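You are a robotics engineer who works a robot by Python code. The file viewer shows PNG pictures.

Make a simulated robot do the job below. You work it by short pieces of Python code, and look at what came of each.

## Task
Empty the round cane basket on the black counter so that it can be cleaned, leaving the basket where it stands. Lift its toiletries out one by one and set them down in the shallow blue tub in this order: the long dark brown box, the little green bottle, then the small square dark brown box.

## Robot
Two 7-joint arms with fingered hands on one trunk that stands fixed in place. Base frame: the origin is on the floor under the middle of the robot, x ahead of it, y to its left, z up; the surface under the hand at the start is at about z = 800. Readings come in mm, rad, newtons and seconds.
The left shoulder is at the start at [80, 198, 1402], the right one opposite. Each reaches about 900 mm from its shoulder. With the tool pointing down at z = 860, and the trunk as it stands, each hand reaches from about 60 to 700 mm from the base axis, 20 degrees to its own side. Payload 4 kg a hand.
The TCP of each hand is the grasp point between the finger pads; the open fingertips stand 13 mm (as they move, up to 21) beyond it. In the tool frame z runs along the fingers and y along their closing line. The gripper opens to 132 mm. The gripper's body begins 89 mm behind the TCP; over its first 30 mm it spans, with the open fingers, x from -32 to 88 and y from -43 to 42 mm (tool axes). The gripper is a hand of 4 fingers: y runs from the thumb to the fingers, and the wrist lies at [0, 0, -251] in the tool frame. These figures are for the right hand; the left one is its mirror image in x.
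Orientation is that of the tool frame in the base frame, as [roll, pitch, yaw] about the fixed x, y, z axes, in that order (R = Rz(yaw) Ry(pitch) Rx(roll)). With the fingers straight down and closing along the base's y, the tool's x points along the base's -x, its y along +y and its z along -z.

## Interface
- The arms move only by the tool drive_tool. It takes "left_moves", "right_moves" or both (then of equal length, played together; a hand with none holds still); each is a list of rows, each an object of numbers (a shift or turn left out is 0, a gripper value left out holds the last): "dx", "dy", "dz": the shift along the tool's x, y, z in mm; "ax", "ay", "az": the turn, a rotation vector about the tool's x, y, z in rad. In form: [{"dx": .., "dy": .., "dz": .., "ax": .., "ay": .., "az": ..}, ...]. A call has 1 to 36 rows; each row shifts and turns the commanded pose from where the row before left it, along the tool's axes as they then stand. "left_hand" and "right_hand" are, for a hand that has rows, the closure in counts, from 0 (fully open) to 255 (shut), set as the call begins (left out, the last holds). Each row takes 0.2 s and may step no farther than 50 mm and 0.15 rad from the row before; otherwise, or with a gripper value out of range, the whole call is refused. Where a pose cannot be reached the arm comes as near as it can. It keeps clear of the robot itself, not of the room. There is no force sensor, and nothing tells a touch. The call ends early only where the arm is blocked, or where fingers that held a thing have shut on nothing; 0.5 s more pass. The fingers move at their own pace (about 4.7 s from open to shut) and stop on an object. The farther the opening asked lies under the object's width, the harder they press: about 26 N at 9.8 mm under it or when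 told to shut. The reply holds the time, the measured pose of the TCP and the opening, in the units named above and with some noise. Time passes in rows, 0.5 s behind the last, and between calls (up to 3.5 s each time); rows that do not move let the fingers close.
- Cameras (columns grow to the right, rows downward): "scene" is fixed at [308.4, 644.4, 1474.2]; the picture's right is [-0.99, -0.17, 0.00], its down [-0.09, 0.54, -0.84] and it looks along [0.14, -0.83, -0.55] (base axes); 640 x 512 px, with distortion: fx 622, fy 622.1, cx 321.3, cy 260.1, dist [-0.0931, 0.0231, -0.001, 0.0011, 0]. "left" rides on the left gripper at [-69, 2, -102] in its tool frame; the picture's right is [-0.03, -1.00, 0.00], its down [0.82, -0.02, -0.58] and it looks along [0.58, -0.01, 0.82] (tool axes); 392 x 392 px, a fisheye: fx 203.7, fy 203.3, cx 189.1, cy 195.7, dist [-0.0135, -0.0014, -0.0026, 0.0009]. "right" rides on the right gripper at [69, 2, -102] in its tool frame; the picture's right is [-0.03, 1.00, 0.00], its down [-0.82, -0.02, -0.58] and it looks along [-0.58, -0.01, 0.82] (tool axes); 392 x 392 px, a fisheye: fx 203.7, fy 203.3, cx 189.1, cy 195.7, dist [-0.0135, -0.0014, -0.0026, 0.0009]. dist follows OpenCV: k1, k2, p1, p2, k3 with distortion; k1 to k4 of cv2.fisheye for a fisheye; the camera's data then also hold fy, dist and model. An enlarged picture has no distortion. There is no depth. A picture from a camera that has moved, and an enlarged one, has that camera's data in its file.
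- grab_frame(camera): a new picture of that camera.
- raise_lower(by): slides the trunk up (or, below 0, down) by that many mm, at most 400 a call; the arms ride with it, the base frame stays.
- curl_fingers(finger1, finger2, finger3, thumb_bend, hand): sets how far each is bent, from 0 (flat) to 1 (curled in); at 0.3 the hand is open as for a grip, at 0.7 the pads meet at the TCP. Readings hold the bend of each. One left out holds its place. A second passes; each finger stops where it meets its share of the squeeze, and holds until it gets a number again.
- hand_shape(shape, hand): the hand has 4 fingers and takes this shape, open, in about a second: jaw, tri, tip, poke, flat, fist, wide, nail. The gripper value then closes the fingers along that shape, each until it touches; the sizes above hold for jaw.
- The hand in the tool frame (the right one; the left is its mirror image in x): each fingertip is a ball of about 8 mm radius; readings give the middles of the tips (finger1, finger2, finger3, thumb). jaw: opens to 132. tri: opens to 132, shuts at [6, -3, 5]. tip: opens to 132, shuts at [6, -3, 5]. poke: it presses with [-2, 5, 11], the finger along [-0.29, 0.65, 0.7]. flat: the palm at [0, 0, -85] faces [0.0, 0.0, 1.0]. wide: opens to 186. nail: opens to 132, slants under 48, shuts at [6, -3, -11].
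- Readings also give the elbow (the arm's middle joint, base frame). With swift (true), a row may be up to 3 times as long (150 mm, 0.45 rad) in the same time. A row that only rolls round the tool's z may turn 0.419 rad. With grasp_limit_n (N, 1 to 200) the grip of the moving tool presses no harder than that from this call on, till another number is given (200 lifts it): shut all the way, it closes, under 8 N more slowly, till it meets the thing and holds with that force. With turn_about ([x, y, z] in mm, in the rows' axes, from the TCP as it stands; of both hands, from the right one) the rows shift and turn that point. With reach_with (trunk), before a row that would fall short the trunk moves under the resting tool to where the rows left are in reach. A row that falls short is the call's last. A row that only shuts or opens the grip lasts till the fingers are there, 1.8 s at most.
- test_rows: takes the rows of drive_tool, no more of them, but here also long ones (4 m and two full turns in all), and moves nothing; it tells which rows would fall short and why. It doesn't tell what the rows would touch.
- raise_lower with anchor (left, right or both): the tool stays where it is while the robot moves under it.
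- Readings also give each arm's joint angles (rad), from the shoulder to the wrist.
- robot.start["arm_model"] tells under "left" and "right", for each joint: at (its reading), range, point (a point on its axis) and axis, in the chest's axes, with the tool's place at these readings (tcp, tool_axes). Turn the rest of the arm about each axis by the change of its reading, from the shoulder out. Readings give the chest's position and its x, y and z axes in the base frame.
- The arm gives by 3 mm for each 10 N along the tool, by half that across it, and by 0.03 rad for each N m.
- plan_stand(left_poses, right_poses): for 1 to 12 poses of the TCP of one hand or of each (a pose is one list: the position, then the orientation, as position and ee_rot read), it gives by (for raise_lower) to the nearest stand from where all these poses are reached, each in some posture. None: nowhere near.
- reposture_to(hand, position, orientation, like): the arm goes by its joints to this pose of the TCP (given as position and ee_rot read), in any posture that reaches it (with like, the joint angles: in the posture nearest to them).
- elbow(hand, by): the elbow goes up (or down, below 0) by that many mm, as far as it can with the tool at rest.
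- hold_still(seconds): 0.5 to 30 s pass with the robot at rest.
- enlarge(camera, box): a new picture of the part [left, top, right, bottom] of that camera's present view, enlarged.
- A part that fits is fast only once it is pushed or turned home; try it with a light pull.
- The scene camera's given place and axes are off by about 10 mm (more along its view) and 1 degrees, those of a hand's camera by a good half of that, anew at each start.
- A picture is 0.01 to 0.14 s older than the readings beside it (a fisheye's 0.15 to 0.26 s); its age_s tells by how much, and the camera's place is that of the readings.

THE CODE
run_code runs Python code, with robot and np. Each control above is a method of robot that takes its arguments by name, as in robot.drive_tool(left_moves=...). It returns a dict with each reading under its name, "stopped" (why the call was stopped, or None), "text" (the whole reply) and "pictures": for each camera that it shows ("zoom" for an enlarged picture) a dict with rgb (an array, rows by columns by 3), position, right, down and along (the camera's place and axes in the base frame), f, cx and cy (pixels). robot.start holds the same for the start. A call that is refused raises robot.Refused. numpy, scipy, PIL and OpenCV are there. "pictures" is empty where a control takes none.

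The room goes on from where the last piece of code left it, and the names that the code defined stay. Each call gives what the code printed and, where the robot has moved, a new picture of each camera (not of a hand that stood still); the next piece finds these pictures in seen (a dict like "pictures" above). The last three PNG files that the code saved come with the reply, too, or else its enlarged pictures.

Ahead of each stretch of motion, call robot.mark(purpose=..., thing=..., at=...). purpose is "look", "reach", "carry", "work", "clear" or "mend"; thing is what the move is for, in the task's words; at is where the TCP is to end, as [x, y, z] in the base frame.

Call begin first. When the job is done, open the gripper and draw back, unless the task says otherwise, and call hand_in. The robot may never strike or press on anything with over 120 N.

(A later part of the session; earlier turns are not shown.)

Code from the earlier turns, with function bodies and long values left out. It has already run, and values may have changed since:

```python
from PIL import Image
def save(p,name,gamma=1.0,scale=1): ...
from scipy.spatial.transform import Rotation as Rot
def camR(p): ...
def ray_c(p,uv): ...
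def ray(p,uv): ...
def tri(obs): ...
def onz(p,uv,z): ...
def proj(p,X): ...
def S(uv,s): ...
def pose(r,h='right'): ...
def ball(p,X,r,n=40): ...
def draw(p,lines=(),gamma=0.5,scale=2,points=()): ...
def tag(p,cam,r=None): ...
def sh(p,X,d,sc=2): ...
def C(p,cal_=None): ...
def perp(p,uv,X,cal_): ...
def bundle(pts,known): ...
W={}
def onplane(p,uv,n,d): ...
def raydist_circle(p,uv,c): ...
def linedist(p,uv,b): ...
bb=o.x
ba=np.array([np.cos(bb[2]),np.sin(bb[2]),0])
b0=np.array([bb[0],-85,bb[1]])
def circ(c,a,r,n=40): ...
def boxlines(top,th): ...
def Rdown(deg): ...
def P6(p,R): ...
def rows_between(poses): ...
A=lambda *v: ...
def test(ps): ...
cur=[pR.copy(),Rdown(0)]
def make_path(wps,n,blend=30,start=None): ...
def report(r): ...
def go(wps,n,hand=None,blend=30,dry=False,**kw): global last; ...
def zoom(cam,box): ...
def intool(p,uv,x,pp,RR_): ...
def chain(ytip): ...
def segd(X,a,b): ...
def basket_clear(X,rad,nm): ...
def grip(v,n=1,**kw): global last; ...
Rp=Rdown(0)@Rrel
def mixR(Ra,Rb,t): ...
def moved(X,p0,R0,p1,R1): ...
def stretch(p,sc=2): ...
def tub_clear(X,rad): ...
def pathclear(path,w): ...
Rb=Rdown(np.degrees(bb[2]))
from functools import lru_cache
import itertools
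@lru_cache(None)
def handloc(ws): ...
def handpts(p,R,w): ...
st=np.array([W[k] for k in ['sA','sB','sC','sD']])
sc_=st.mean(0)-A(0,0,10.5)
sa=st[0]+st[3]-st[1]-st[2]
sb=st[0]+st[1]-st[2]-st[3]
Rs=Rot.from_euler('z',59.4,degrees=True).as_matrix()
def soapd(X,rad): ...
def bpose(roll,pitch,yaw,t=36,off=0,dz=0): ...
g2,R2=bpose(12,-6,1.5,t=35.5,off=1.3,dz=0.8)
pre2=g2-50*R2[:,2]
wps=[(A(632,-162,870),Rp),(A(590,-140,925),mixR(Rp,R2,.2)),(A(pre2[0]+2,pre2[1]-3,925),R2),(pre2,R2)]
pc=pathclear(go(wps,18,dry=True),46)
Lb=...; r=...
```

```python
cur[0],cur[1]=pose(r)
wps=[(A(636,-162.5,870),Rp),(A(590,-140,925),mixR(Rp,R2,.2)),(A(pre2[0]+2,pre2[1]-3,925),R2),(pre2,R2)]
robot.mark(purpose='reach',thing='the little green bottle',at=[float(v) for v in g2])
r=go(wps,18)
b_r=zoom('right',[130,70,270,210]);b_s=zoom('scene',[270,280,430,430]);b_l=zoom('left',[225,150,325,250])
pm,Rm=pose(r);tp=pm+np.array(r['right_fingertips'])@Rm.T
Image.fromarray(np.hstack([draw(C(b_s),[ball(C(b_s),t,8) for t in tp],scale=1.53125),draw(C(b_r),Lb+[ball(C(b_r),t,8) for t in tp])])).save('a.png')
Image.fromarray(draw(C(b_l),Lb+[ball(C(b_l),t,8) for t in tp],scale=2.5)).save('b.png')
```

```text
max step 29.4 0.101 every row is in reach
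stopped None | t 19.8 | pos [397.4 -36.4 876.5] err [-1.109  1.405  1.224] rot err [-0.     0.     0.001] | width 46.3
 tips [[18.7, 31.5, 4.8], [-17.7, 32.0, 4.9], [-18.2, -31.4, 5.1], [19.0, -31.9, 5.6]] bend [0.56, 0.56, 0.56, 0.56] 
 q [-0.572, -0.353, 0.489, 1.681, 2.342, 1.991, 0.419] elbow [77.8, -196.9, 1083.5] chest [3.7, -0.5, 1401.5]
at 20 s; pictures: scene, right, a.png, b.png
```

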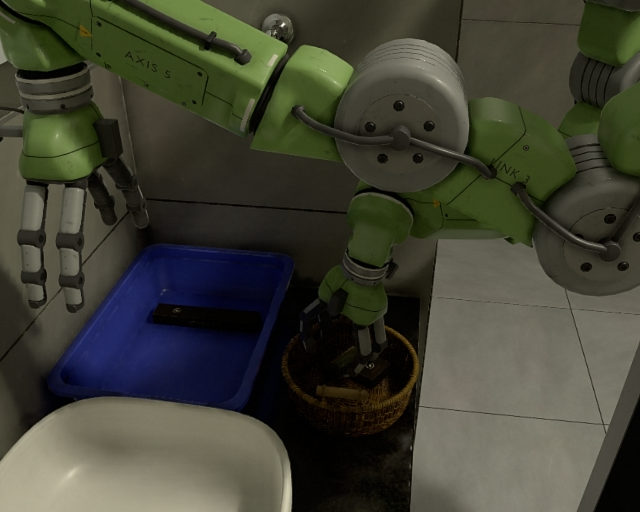

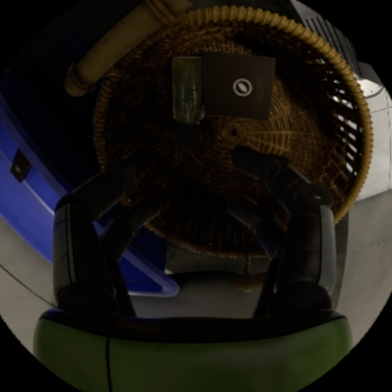

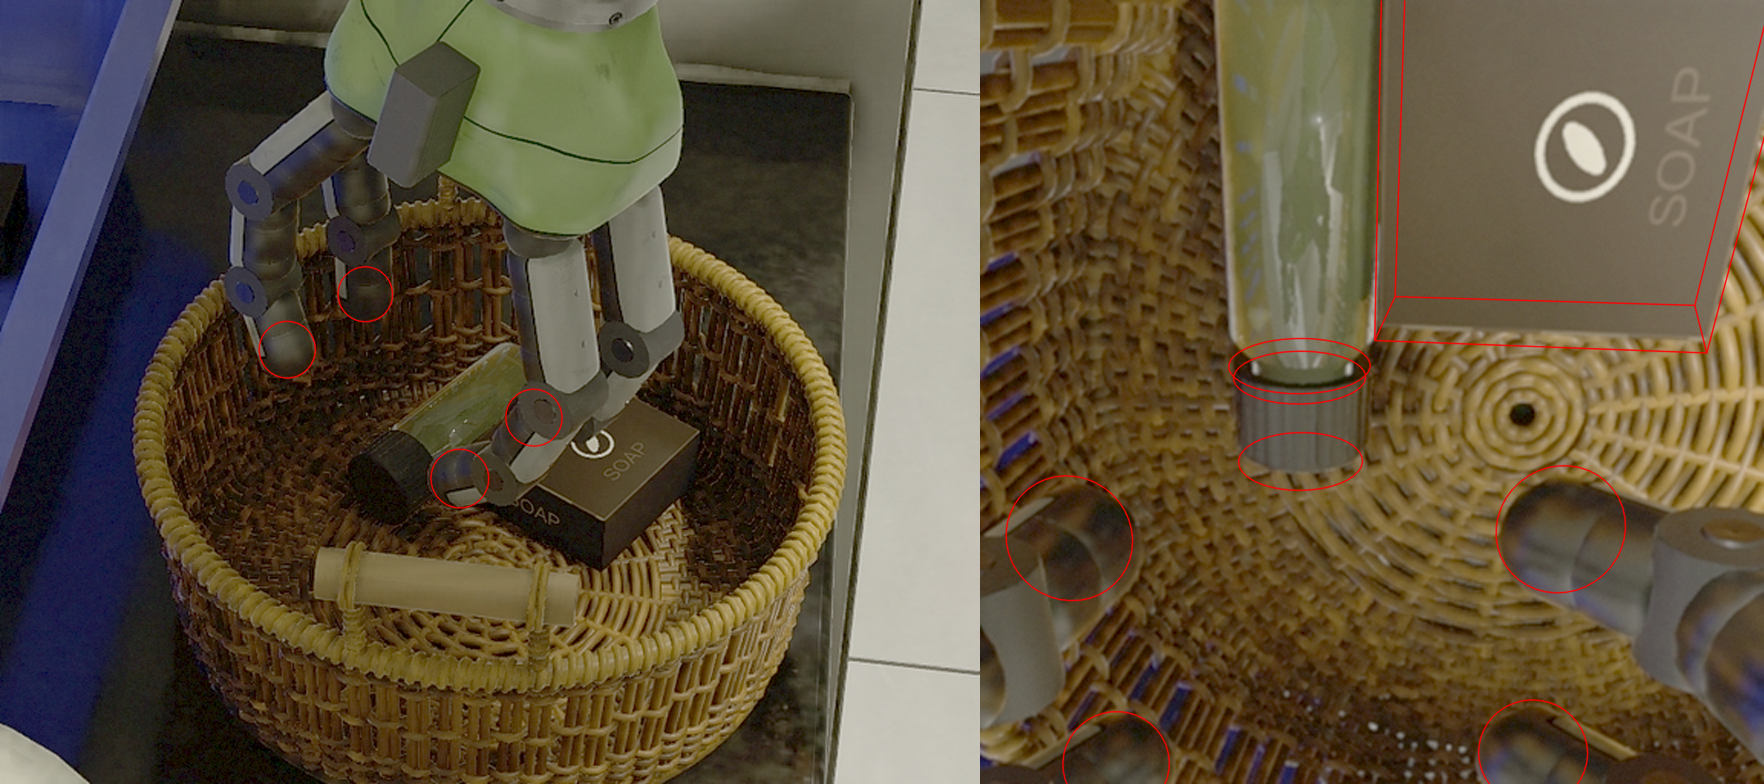

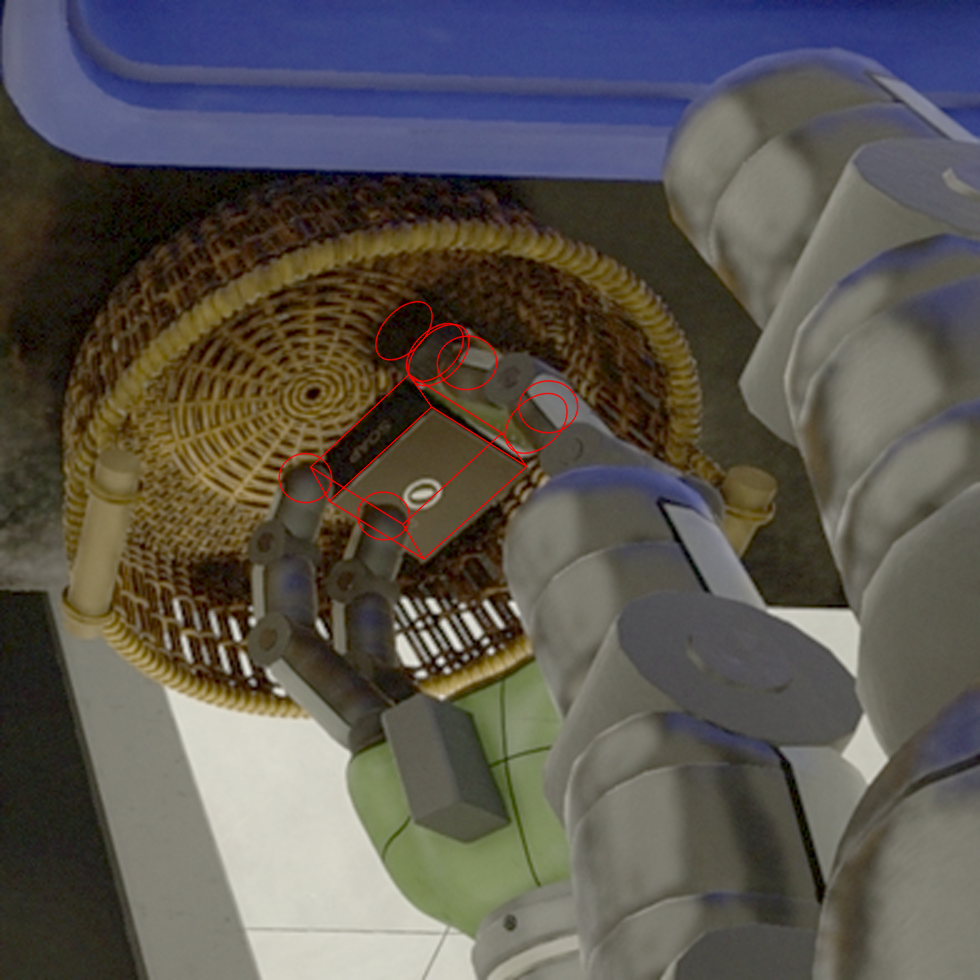

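```python
g2,R2=bpose(12,-6,1.5,t=35.8,off=1.2,dz=0.5)
err=A(-1.0,1.1,1.2)
robot.mark(purpose='reach',thing='the little green bottle',at=[float(v) for v in g2])
r=go([(g2-err,R2)],7,hand=190)
def look3(L=[],rbox=[130,90,270,230],sbox=[270,290,430,440],lbox=[225,150,325,250]):
    global b_r,b_s,b_l
    b_r=zoom('right',rbox);b_s=zoom('scene',sbox);b_l=zoom('left',lbox)
    Image.fromarray(np.hstack([draw(C(b_s),L,scale=1.53125),draw(C(b_r),L)])).save('a.png')
    Image.fromarray(draw(C(b_l),L,scale=2.5)).save('b.png')
print('off target',pose(r)[0]-g2)
look3(Lb)
```

```text
max step 9.2 0.0 every row is in reach
stopped None | t 21.5 | pos [411.1 -39.8 827.1] err [-0.212 -0.317  1.963] rot err [-0.     0.     0.001] | width 33.1
 tips [[17.4, 24.0, 5.2], [-18.1, 24.1, 4.9], [-17.5, -23.7, 5.5], [19.2, -24.9, 5.2]] bend [0.6, 0.6, 0.6, 0.6] 
 q [-0.545, -0.276, 0.377, 1.571, 2.45, 1.784, 0.513] elbow [84.9, -194.8, 1079.6] chest [3.8, -0.5, 1401.5]
off target [ 0.788 -1.417  0.763]
at 22 s; pictures: scene, right, a.png, b.png
```

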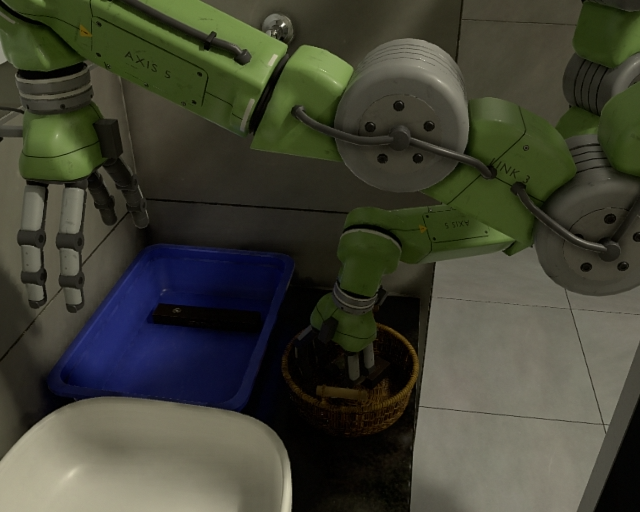

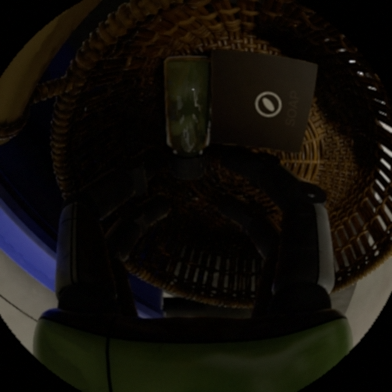

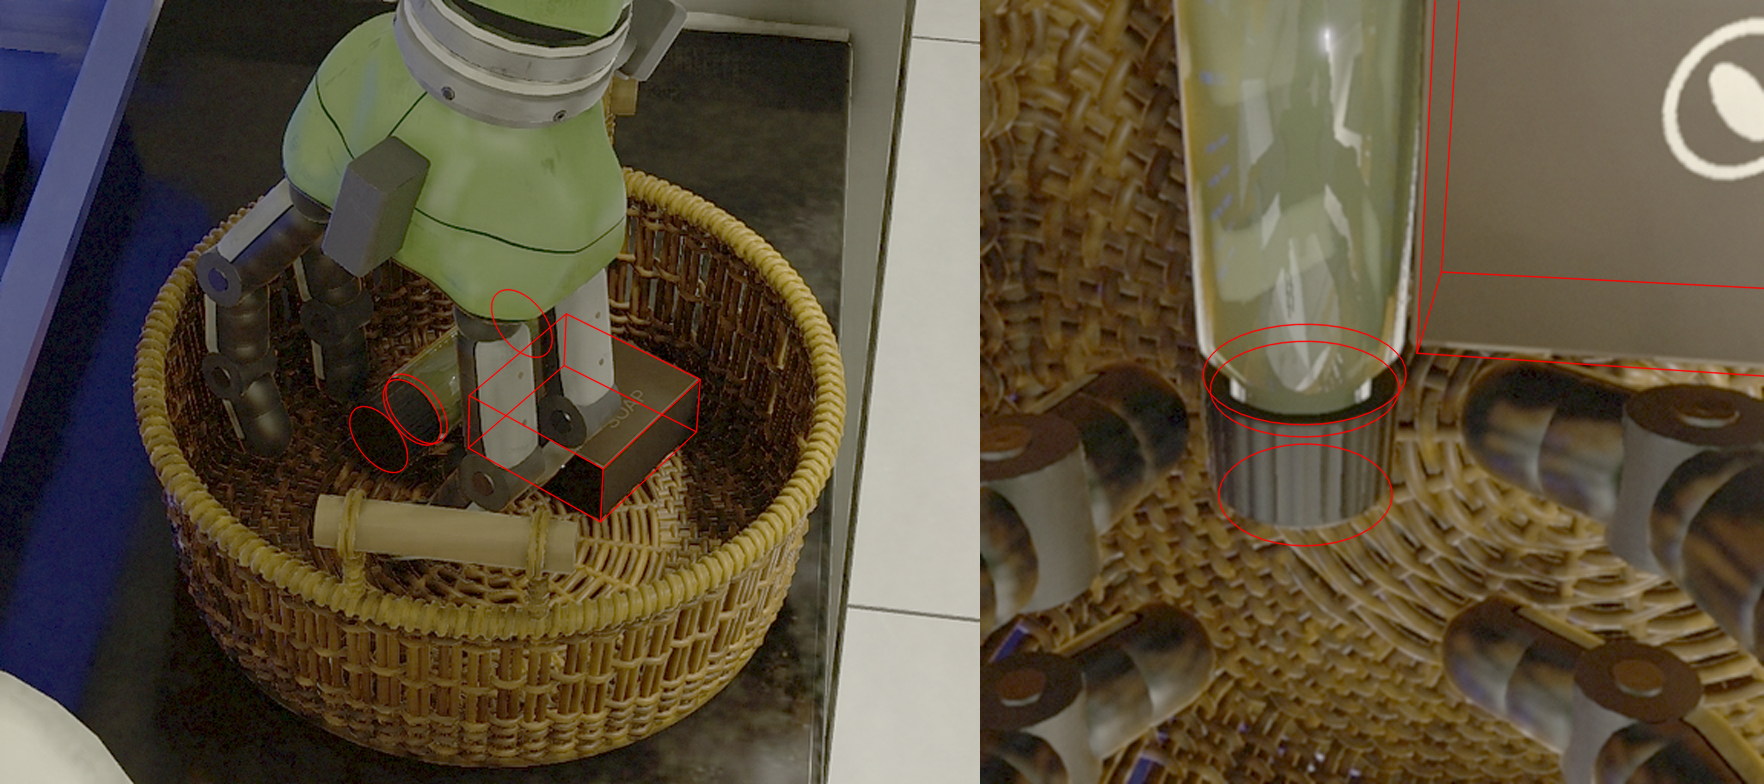

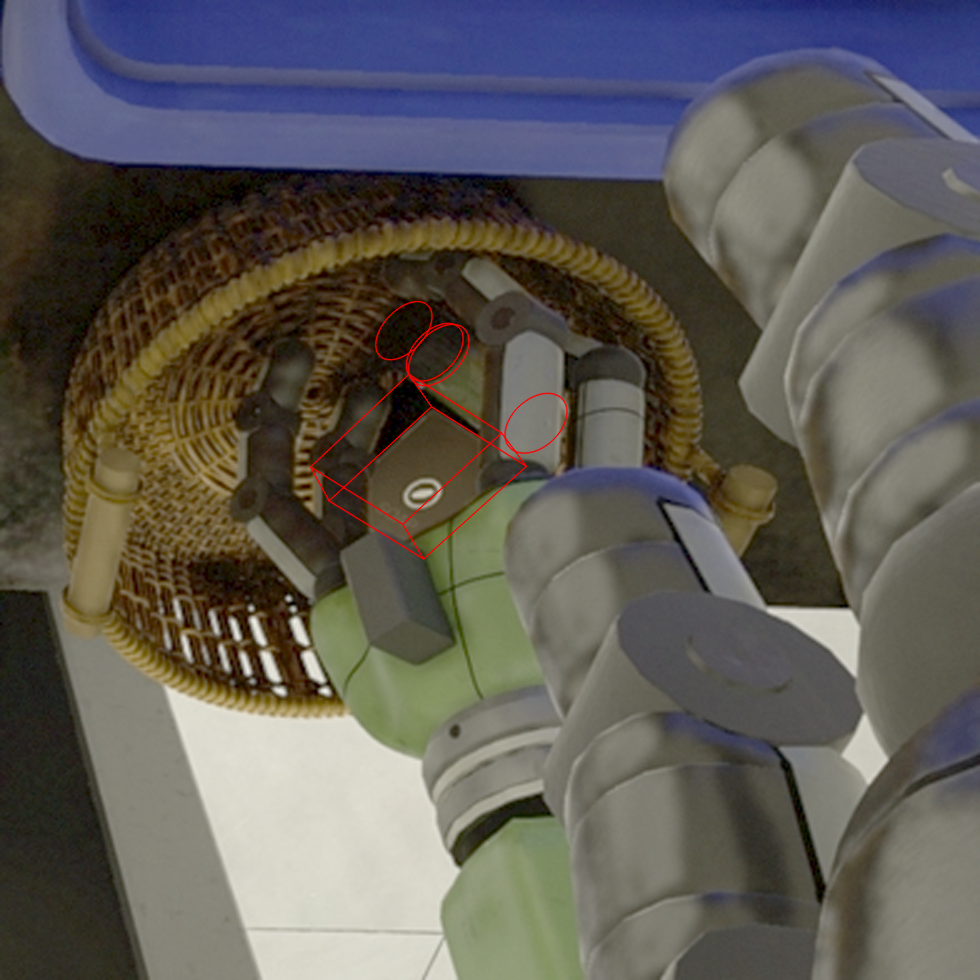

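```python
r=go([(cur[0]-1.2*R2[:,1]-A(0,0,.5),R2)],4,hand=232,grasp_limit_n=24)
look3(Lb)
```

```text
max step 0.4 0.0 every row is in reach
stopped None | t 23.4 | pos [409.6 -39.7 825.4] err [-2.722  0.382  0.514] rot err [ 0.001 -0.002  0.   ] | width 16.9
 tips [[18.4, 15.9, 5.1], [-17.8, 6.5, 0.8], [-18.8, -5.5, 0.2], [18.9, -16.6, 4.9]] bend [0.65, 0.72, 0.72, 0.64] 
 q [-0.539, -0.274, 0.377, 1.569, 2.454, 1.78, 0.511] elbow [84.9, -194.8, 1079.6] chest [3.9, -0.4, 1401.5]
at 23 s; pictures: scene, right, a.png, b.png
```

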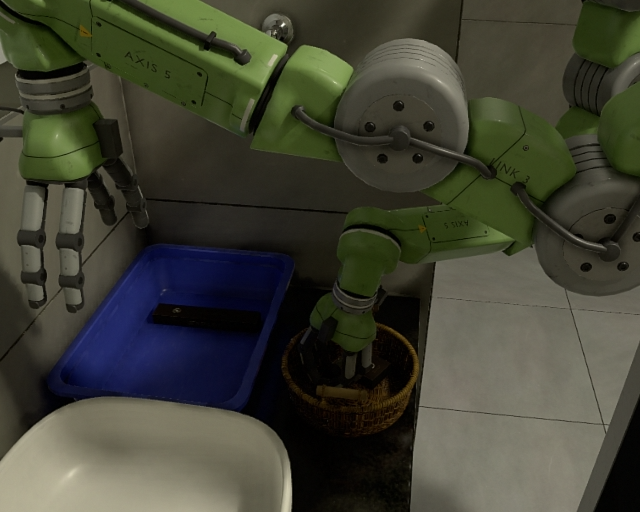

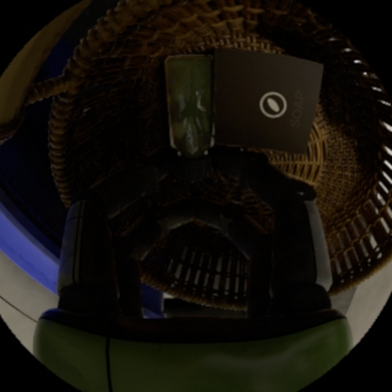

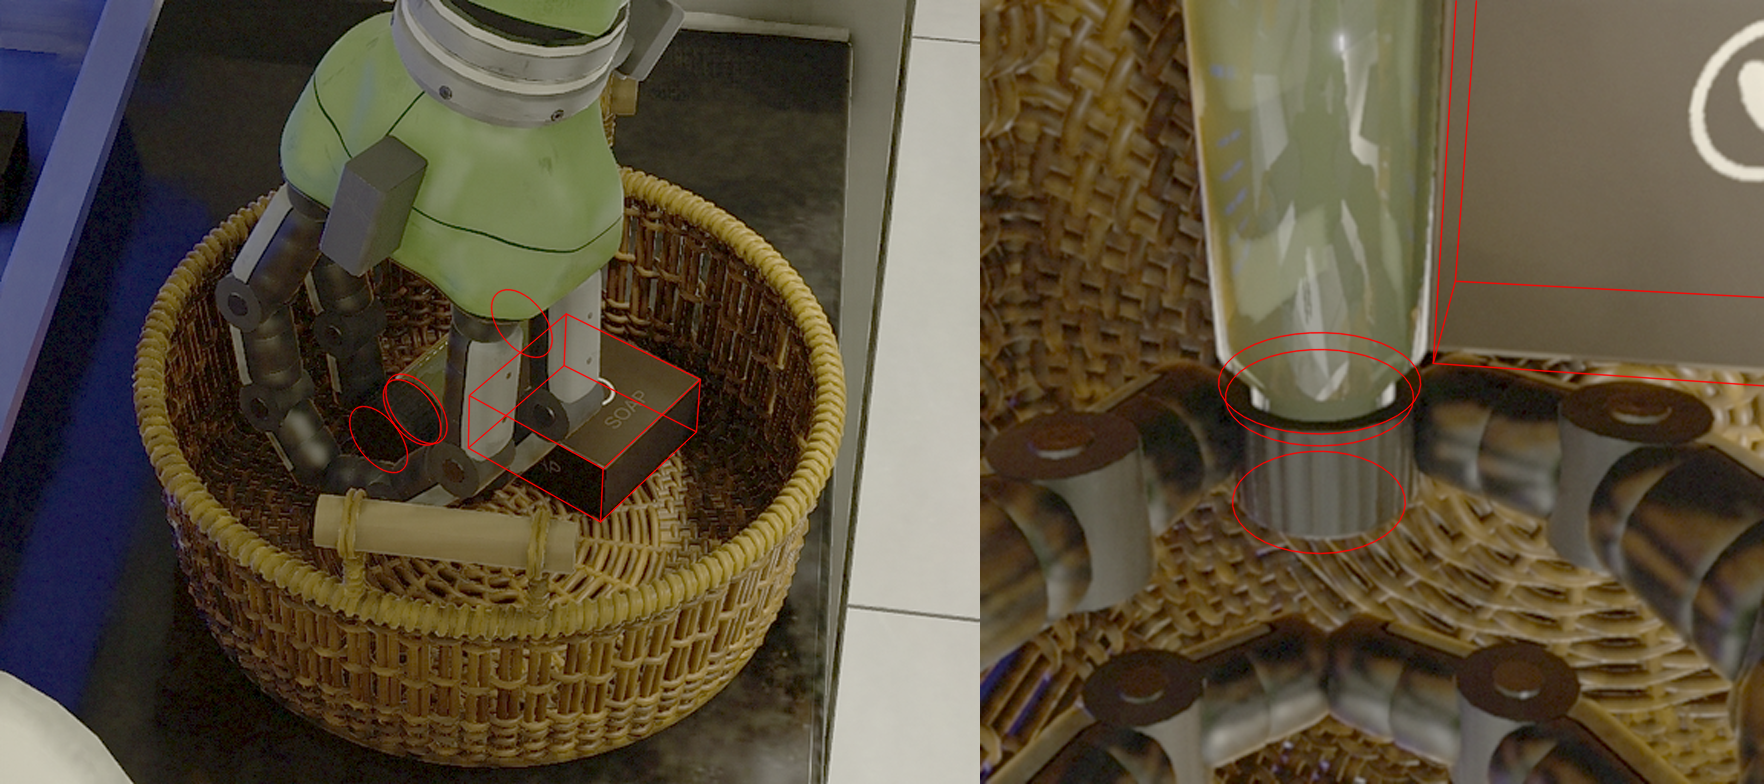

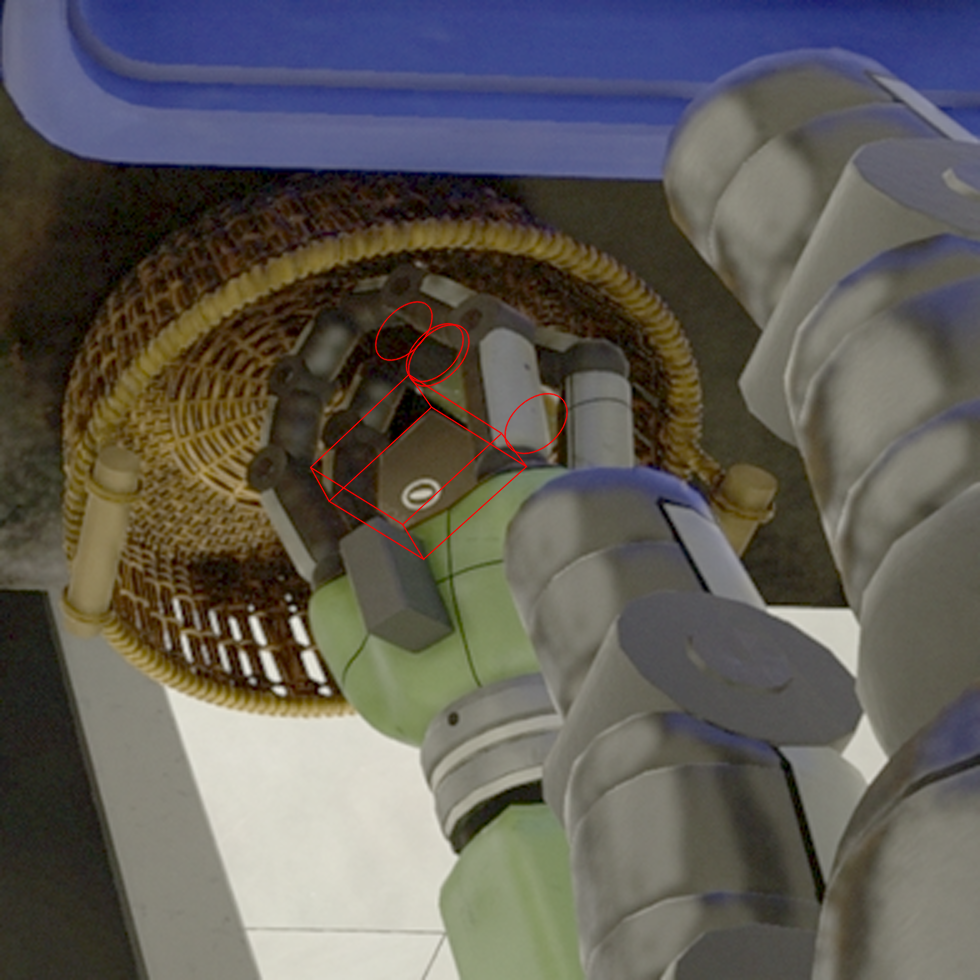

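```python
gm2,Rm2=pose(r);gm2=A(410,-39.8,825.7)
pl2=A(612,-62,823)
robot.mark(purpose='carry',thing='the little green bottle',at=[float(v) for v in pl2])
r=go([(cur[0]+A(1,2,38),R2)],6)
def Lbot(r): return [moved(l,gm2,Rm2,*pose(r)) for l in Lb[:4]]
look3(Lbot(r)+Lb[4:],rbox=[110,40,280,230])
```

```text
max step 7.8 0.0 every row is in reach
stopped None | t 25.1 | pos [410.3 -35.9 863.8] err [-3.022  2.182  0.914] rot err [ 0.001 -0.002  0.   ] | width 17.1
 tips [[18.4, 15.9, 5.1], [-17.8, 6.5, 0.8], [-18.8, -5.5, 0.2], [18.9, -16.6, 4.9]] bend [0.65, 0.72, 0.72, 0.64] 
 q [-0.546, -0.305, 0.457, 1.63, 2.379, 1.932, 0.429] elbow [87.7, -195.7, 1080.3] chest [3.8, -0.5, 1401.5]
at 25 s; pictures: scene, right, a.png, b.png
```

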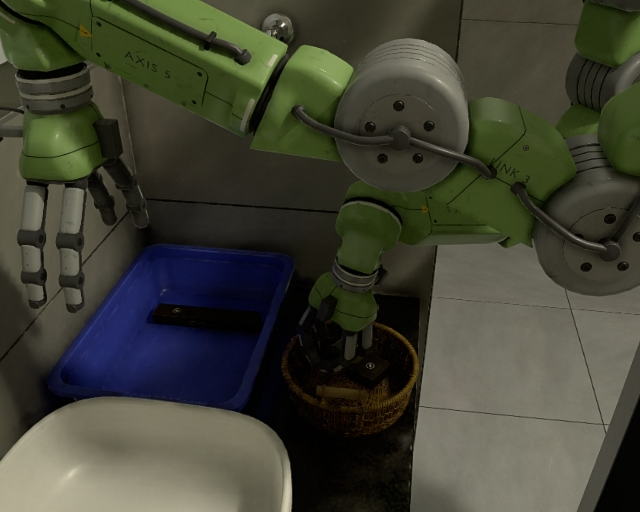

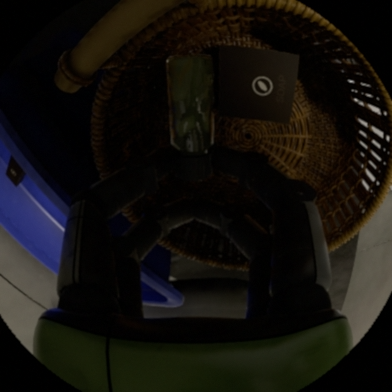

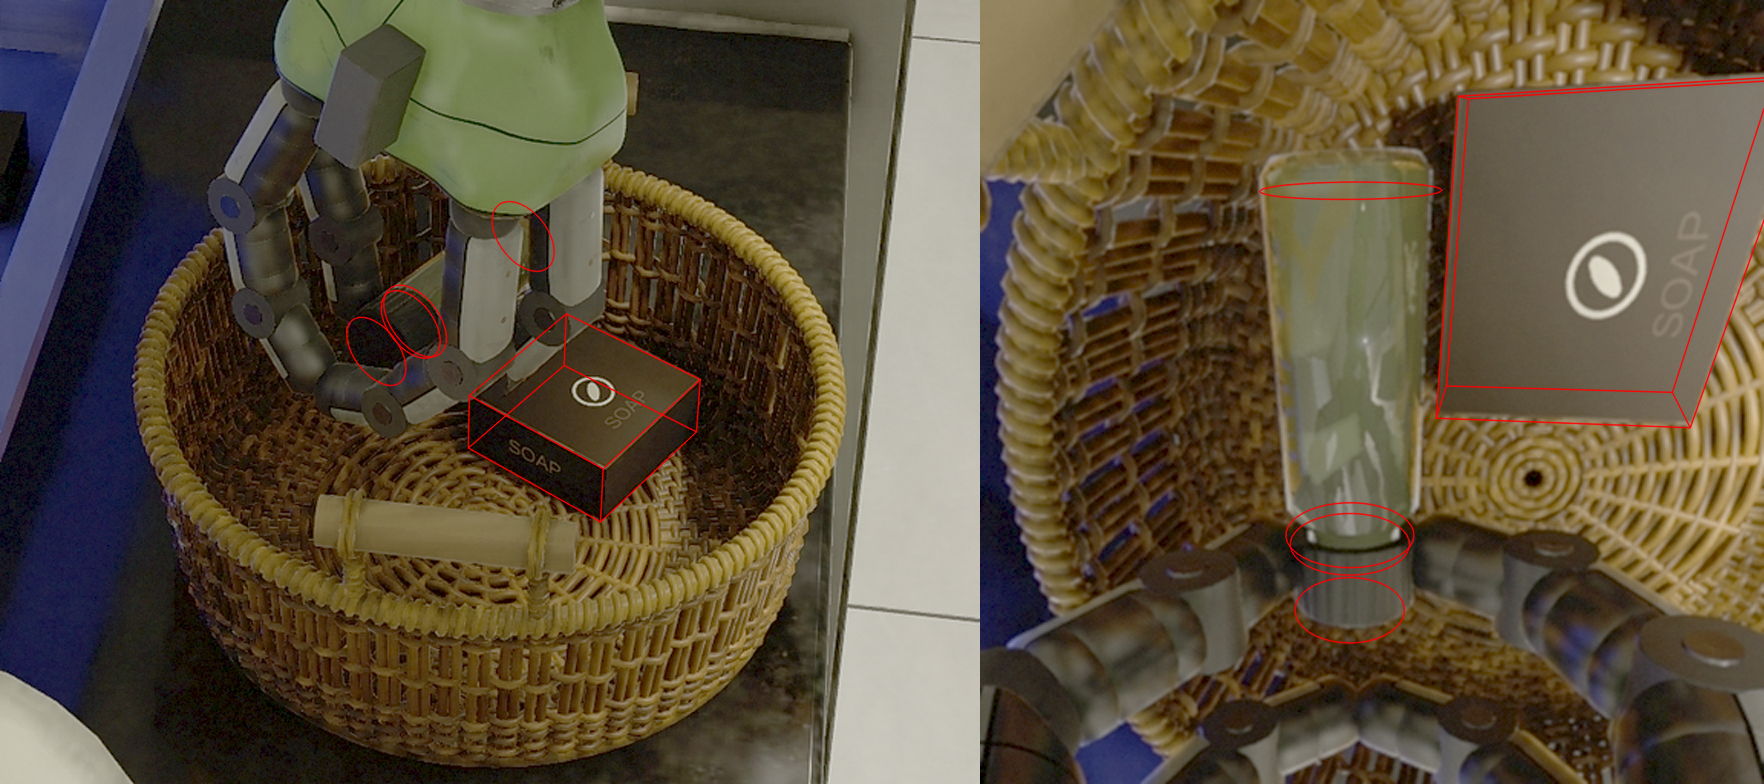

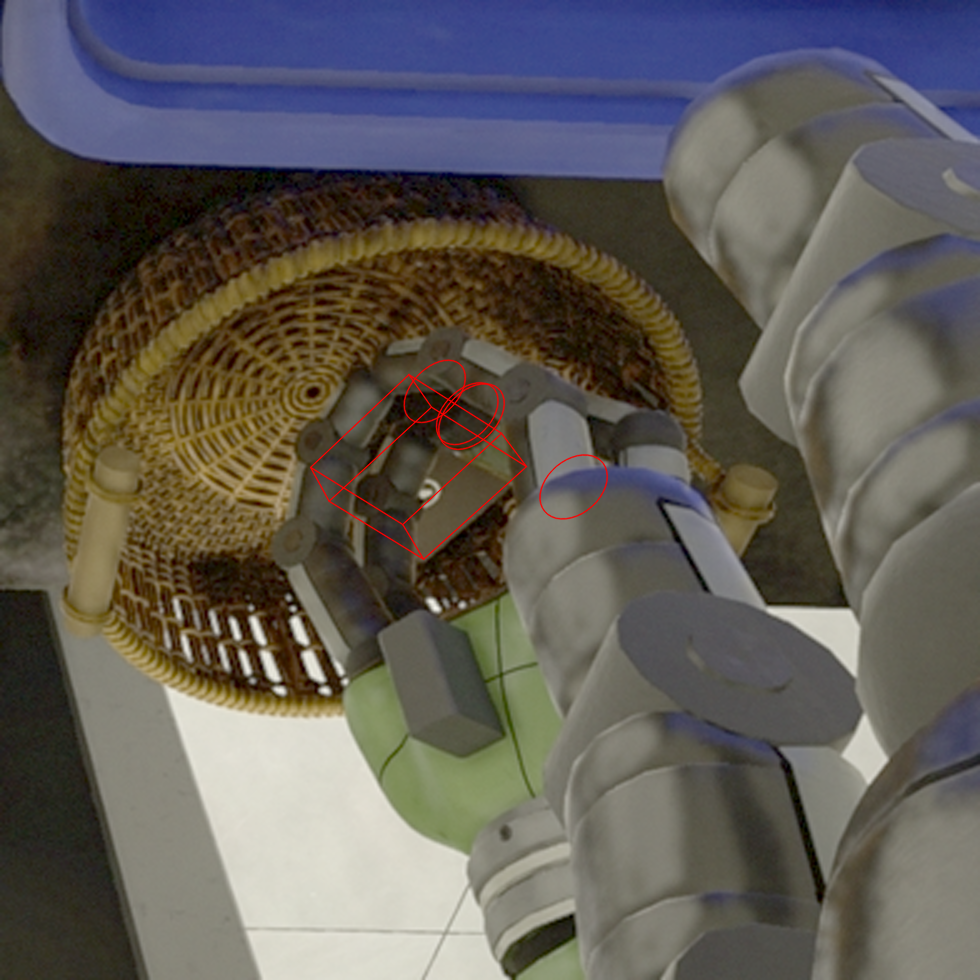

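```python
_,R2p=bpose(5,-4,1.5)
pl2=A(630,-52,821)
for p_,y in [((605,5),45),((600,10),30),((610,10),59)]:
    print(robot.test_rows(right_moves=rows_between([tuple(cur),(A(430,-30,935),R2),(A(630,-52,930),R2p),(pl2,R2p),(A(*p_,900),Rdown(y)),(A(*p_,818),Rdown(y))]))['text'].split('\n')[0])
wps=[(A(420,-32,938),R2),(A(628,-52,938),R2p),(A(630,-52,850),R2p)]
pc=pathclear(go(wps,20,dry=True),18);print(pc)
robot.mark(purpose='carry',thing='the little green bottle',at=[float(v) for v in pl2])
r=go(wps,20)
look3(Lbot(r),rbox=[110,40,280,230],sbox=[150,280,260,370],lbox=[250,70,340,160])
```

```text
every row is in reach
every row is in reach
right hand would fall short: row 5 (row 5: the arm is stretched; short by 11.0 mm and 0.0 rad; the last pose is in reach with the trunk moved by -150.0 mm; with reach_with the robot looks for a place from which the rows are in reach)
max step 23.4 0.014 every row is in reach
{'rim': (14.7, 'f2.2.3'), 'wall': (19.4, 'f2.2.4'), 'handle': (39.9, 'f3.1.3'), 'tub': (34.1, '')}
max step 23.4 0.014 every row is in reach
stopped None | t 29.7 | pos [628.8 -50.5 850.2] err [-1.2  1.5  0.2] rot err [-0.001 -0.002  0.001] | width 15.9
 tips [[18.4, 15.9, 5.1], [-17.8, 6.5, 0.8], [-18.3, -6.0, 1.8], [18.9, -16.6, 4.9]] bend [0.65, 0.72, 0.72, 0.64] 
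 q [-0.271, 0.599, 0.133, 0.761, 2.628, 1.648, 0.309] elbow [304.8, -135.9, 1160.6] chest [3.5, 0.3, 1401.5]
at 30 s; pictures: scene, right, a.png, b.png
```

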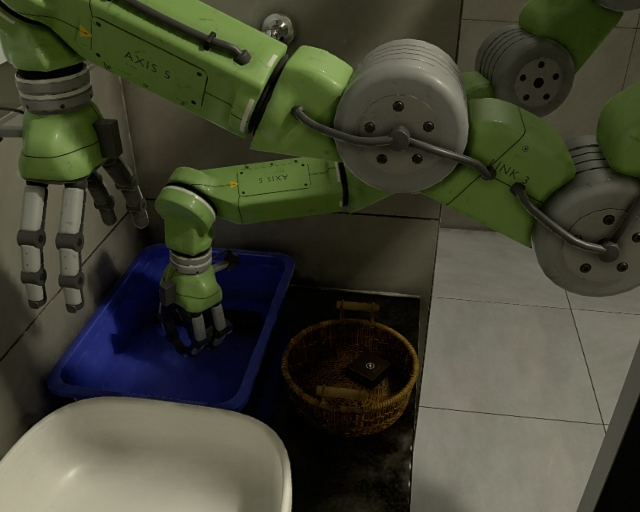

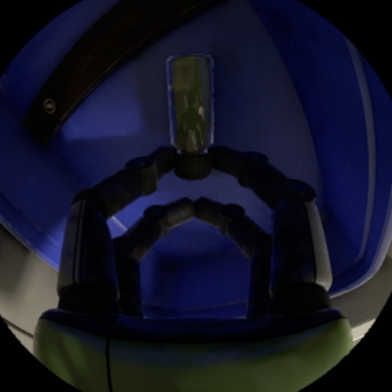

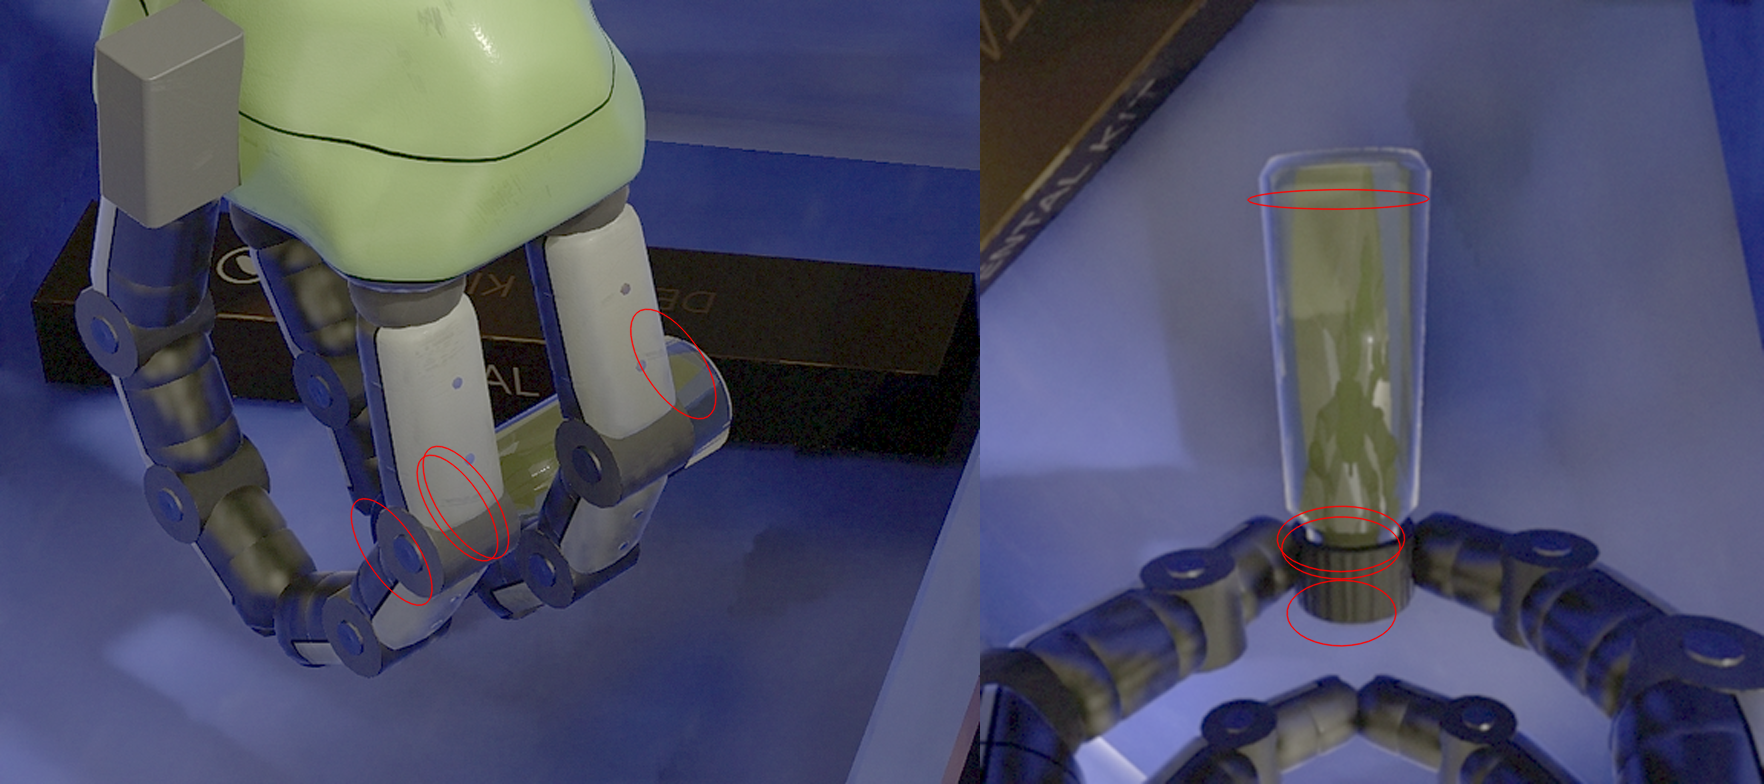

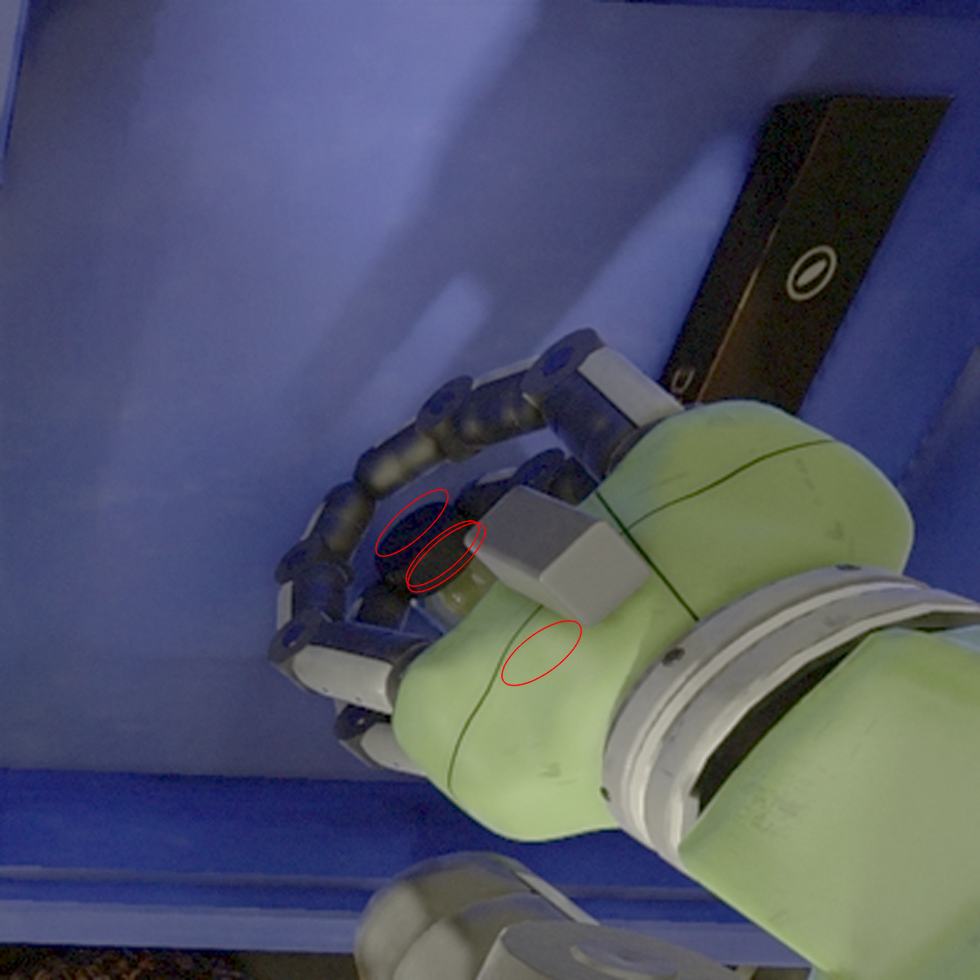

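```python
_,R2q=bpose(3,-0.5,1.5)
pl2=A(628,-50,820.5)
robot.mark(purpose='carry',thing='the little green bottle',at=[float(v) for v in pl2])
r=go([(pl2,R2q)],6)
look3([],rbox=[110,40,280,230],sbox=[155,295,265,385],lbox=[245,65,335,155])
def spose(roll,pitch,yaw=0,du=0,off=0,dz=0):
    R0=Rdown(59.4+yaw);R=R0@Rot.from_euler('XY',[roll,pitch],degrees=True).as_matrix()
    c=sc_-du*R0[:,0]+off*R0[:,1]+A(0,0,dz)
    return c-R@A(0,0,5),R
for pitch,du in itertools.product((0,5,10,15),(0,2,4)):
    p,R=spose(0,pitch,du=du,dz=2);X,rad,nm=handpts(p,R,56);up=X[:,2]>825
    print(pitch,du,basket_clear(X[up],rad[up],list(np.array(nm)[up].tolist())),basket_clear(X,rad,nm)['wall'],'tips z',X[[23,47],2],'soap',round(soapd(X,rad),1))
```

```text
max step 6.1 0.014 every row is in reach
stopped None | t 31.4 | pos [627.5 -50.  821.9] err [-0.5  0.   1.4] rot err [ 0.    -0.002  0.005] | width 16.1
 tips [[18.4, 15.9, 5.1], [-17.8, 6.5, 0.8], [-18.3, -6.0, 1.8], [18.9, -16.6, 4.9]] bend [0.65, 0.72, 0.72, 0.64] 
 q [-0.281, 0.881, -0.077, 0.452, 2.695, 1.433, 0.412] elbow [344.5, -121.5, 1202.0] chest [3.3, 0.5, 1401.5]
0 0 {'rim': (-3.6, 'f0.1.0'), 'wall': (-0.9, 'f0.1.3'), 'handle': (0.9, 'f3.1.0')} (-0.9, 'f0.1.3') tips z [818.656 818.656] soap 3.4
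0 2 {'rim': (-2.2, 'f0.1.0'), 'wall': (0.7, 'f0.1.3'), 'handle': (1.6, 'f3.1.0')} (0.7, 'f0.1.3') tips z [818.656 818.656] soap 3.4
0 4 {'rim': (-0.7, 'f0.1.0'), 'wall': (2.2, 'f0.1.3'), 'handle': (2.5, 'f3.1.0')} (2.2, 'f0.1.3') tips z [818.656 818.656] soap 3.4
5 0 {'rim': (-0.4, 'f0.1.1'), 'wall': (1.6, 'f0.2.0'), 'handle': (2.7, 'f3.1.0')} (1.6, 'f0.2.0') tips z [820.225 817.087] soap 3.4
5 2 {'rim': (1.1, 'f0.1.1'), 'wall': (3.2, 'f0.2.0'), 'handle': (3.8, 'f3.1.0')} (2.8, 'f1.3.0') tips z [820.225 817.087] soap 3.4
5 4 {'rim': (2.6, 'f0.1.1'), 'wall': (4.8, 'f0.2.0'), 'handle': (5.1, 'f3.1.0')} (2.8, 'f1.3.0') tips z [820.225 817.087] soap 3.4
10 0 {'rim': (2.8, 'f0.1.1'), 'wall': (3.2, 'f0.2.0'), 'handle': (5.6, 'f3.1.0')} (1.2, 'f1.3.0') tips z [821.782 815.53 ] soap 3.4
10 2 {'rim': (4.2, 'f0.1.1'), 'wall': (4.8, 'f0.2.0'), 'handle': (7.0, 'f3.1.0')} (1.2, 'f1.3.0') tips z [821.782 815.53 ] soap 3.4
10 4 {'rim': (5.6, 'f0.1.1'), 'wall': (6.3, 'f0.2.0'), 'handle': (8.5, 'f3.1.0')} (1.2, 'f1.3.0') tips z [821.782 815.53 ] soap 3.4
15 0 {'rim': (5.9, 'f0.1.3'), 'wall': (4.9, 'f0.2.0'), 'handle': (8.8, 'f3.1.3')} (-0.3, 'f1.3.0') tips z [823.315 813.997] soap 3.4
15 2 {'rim': (7.3, 'f0.1.3'), 'wall': (6.4, 'f0.2.0'), 'handle': (10.2, 'f3.1.3')} (-0.3, 'f1.3.0') tips z [823.315 813.997] soap 3.4
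15 4 {'rim': (8.7, 'f0.1.1'), 'wall': (7.9, 'f0.2.0'), 'handle': (11.7, 'f3.1.3')} (-0.3, 'f1.3.0') tips z [823.315 813.997] soap 3.4
at 31 s; pictures: scene, right, a.png, b.png
```

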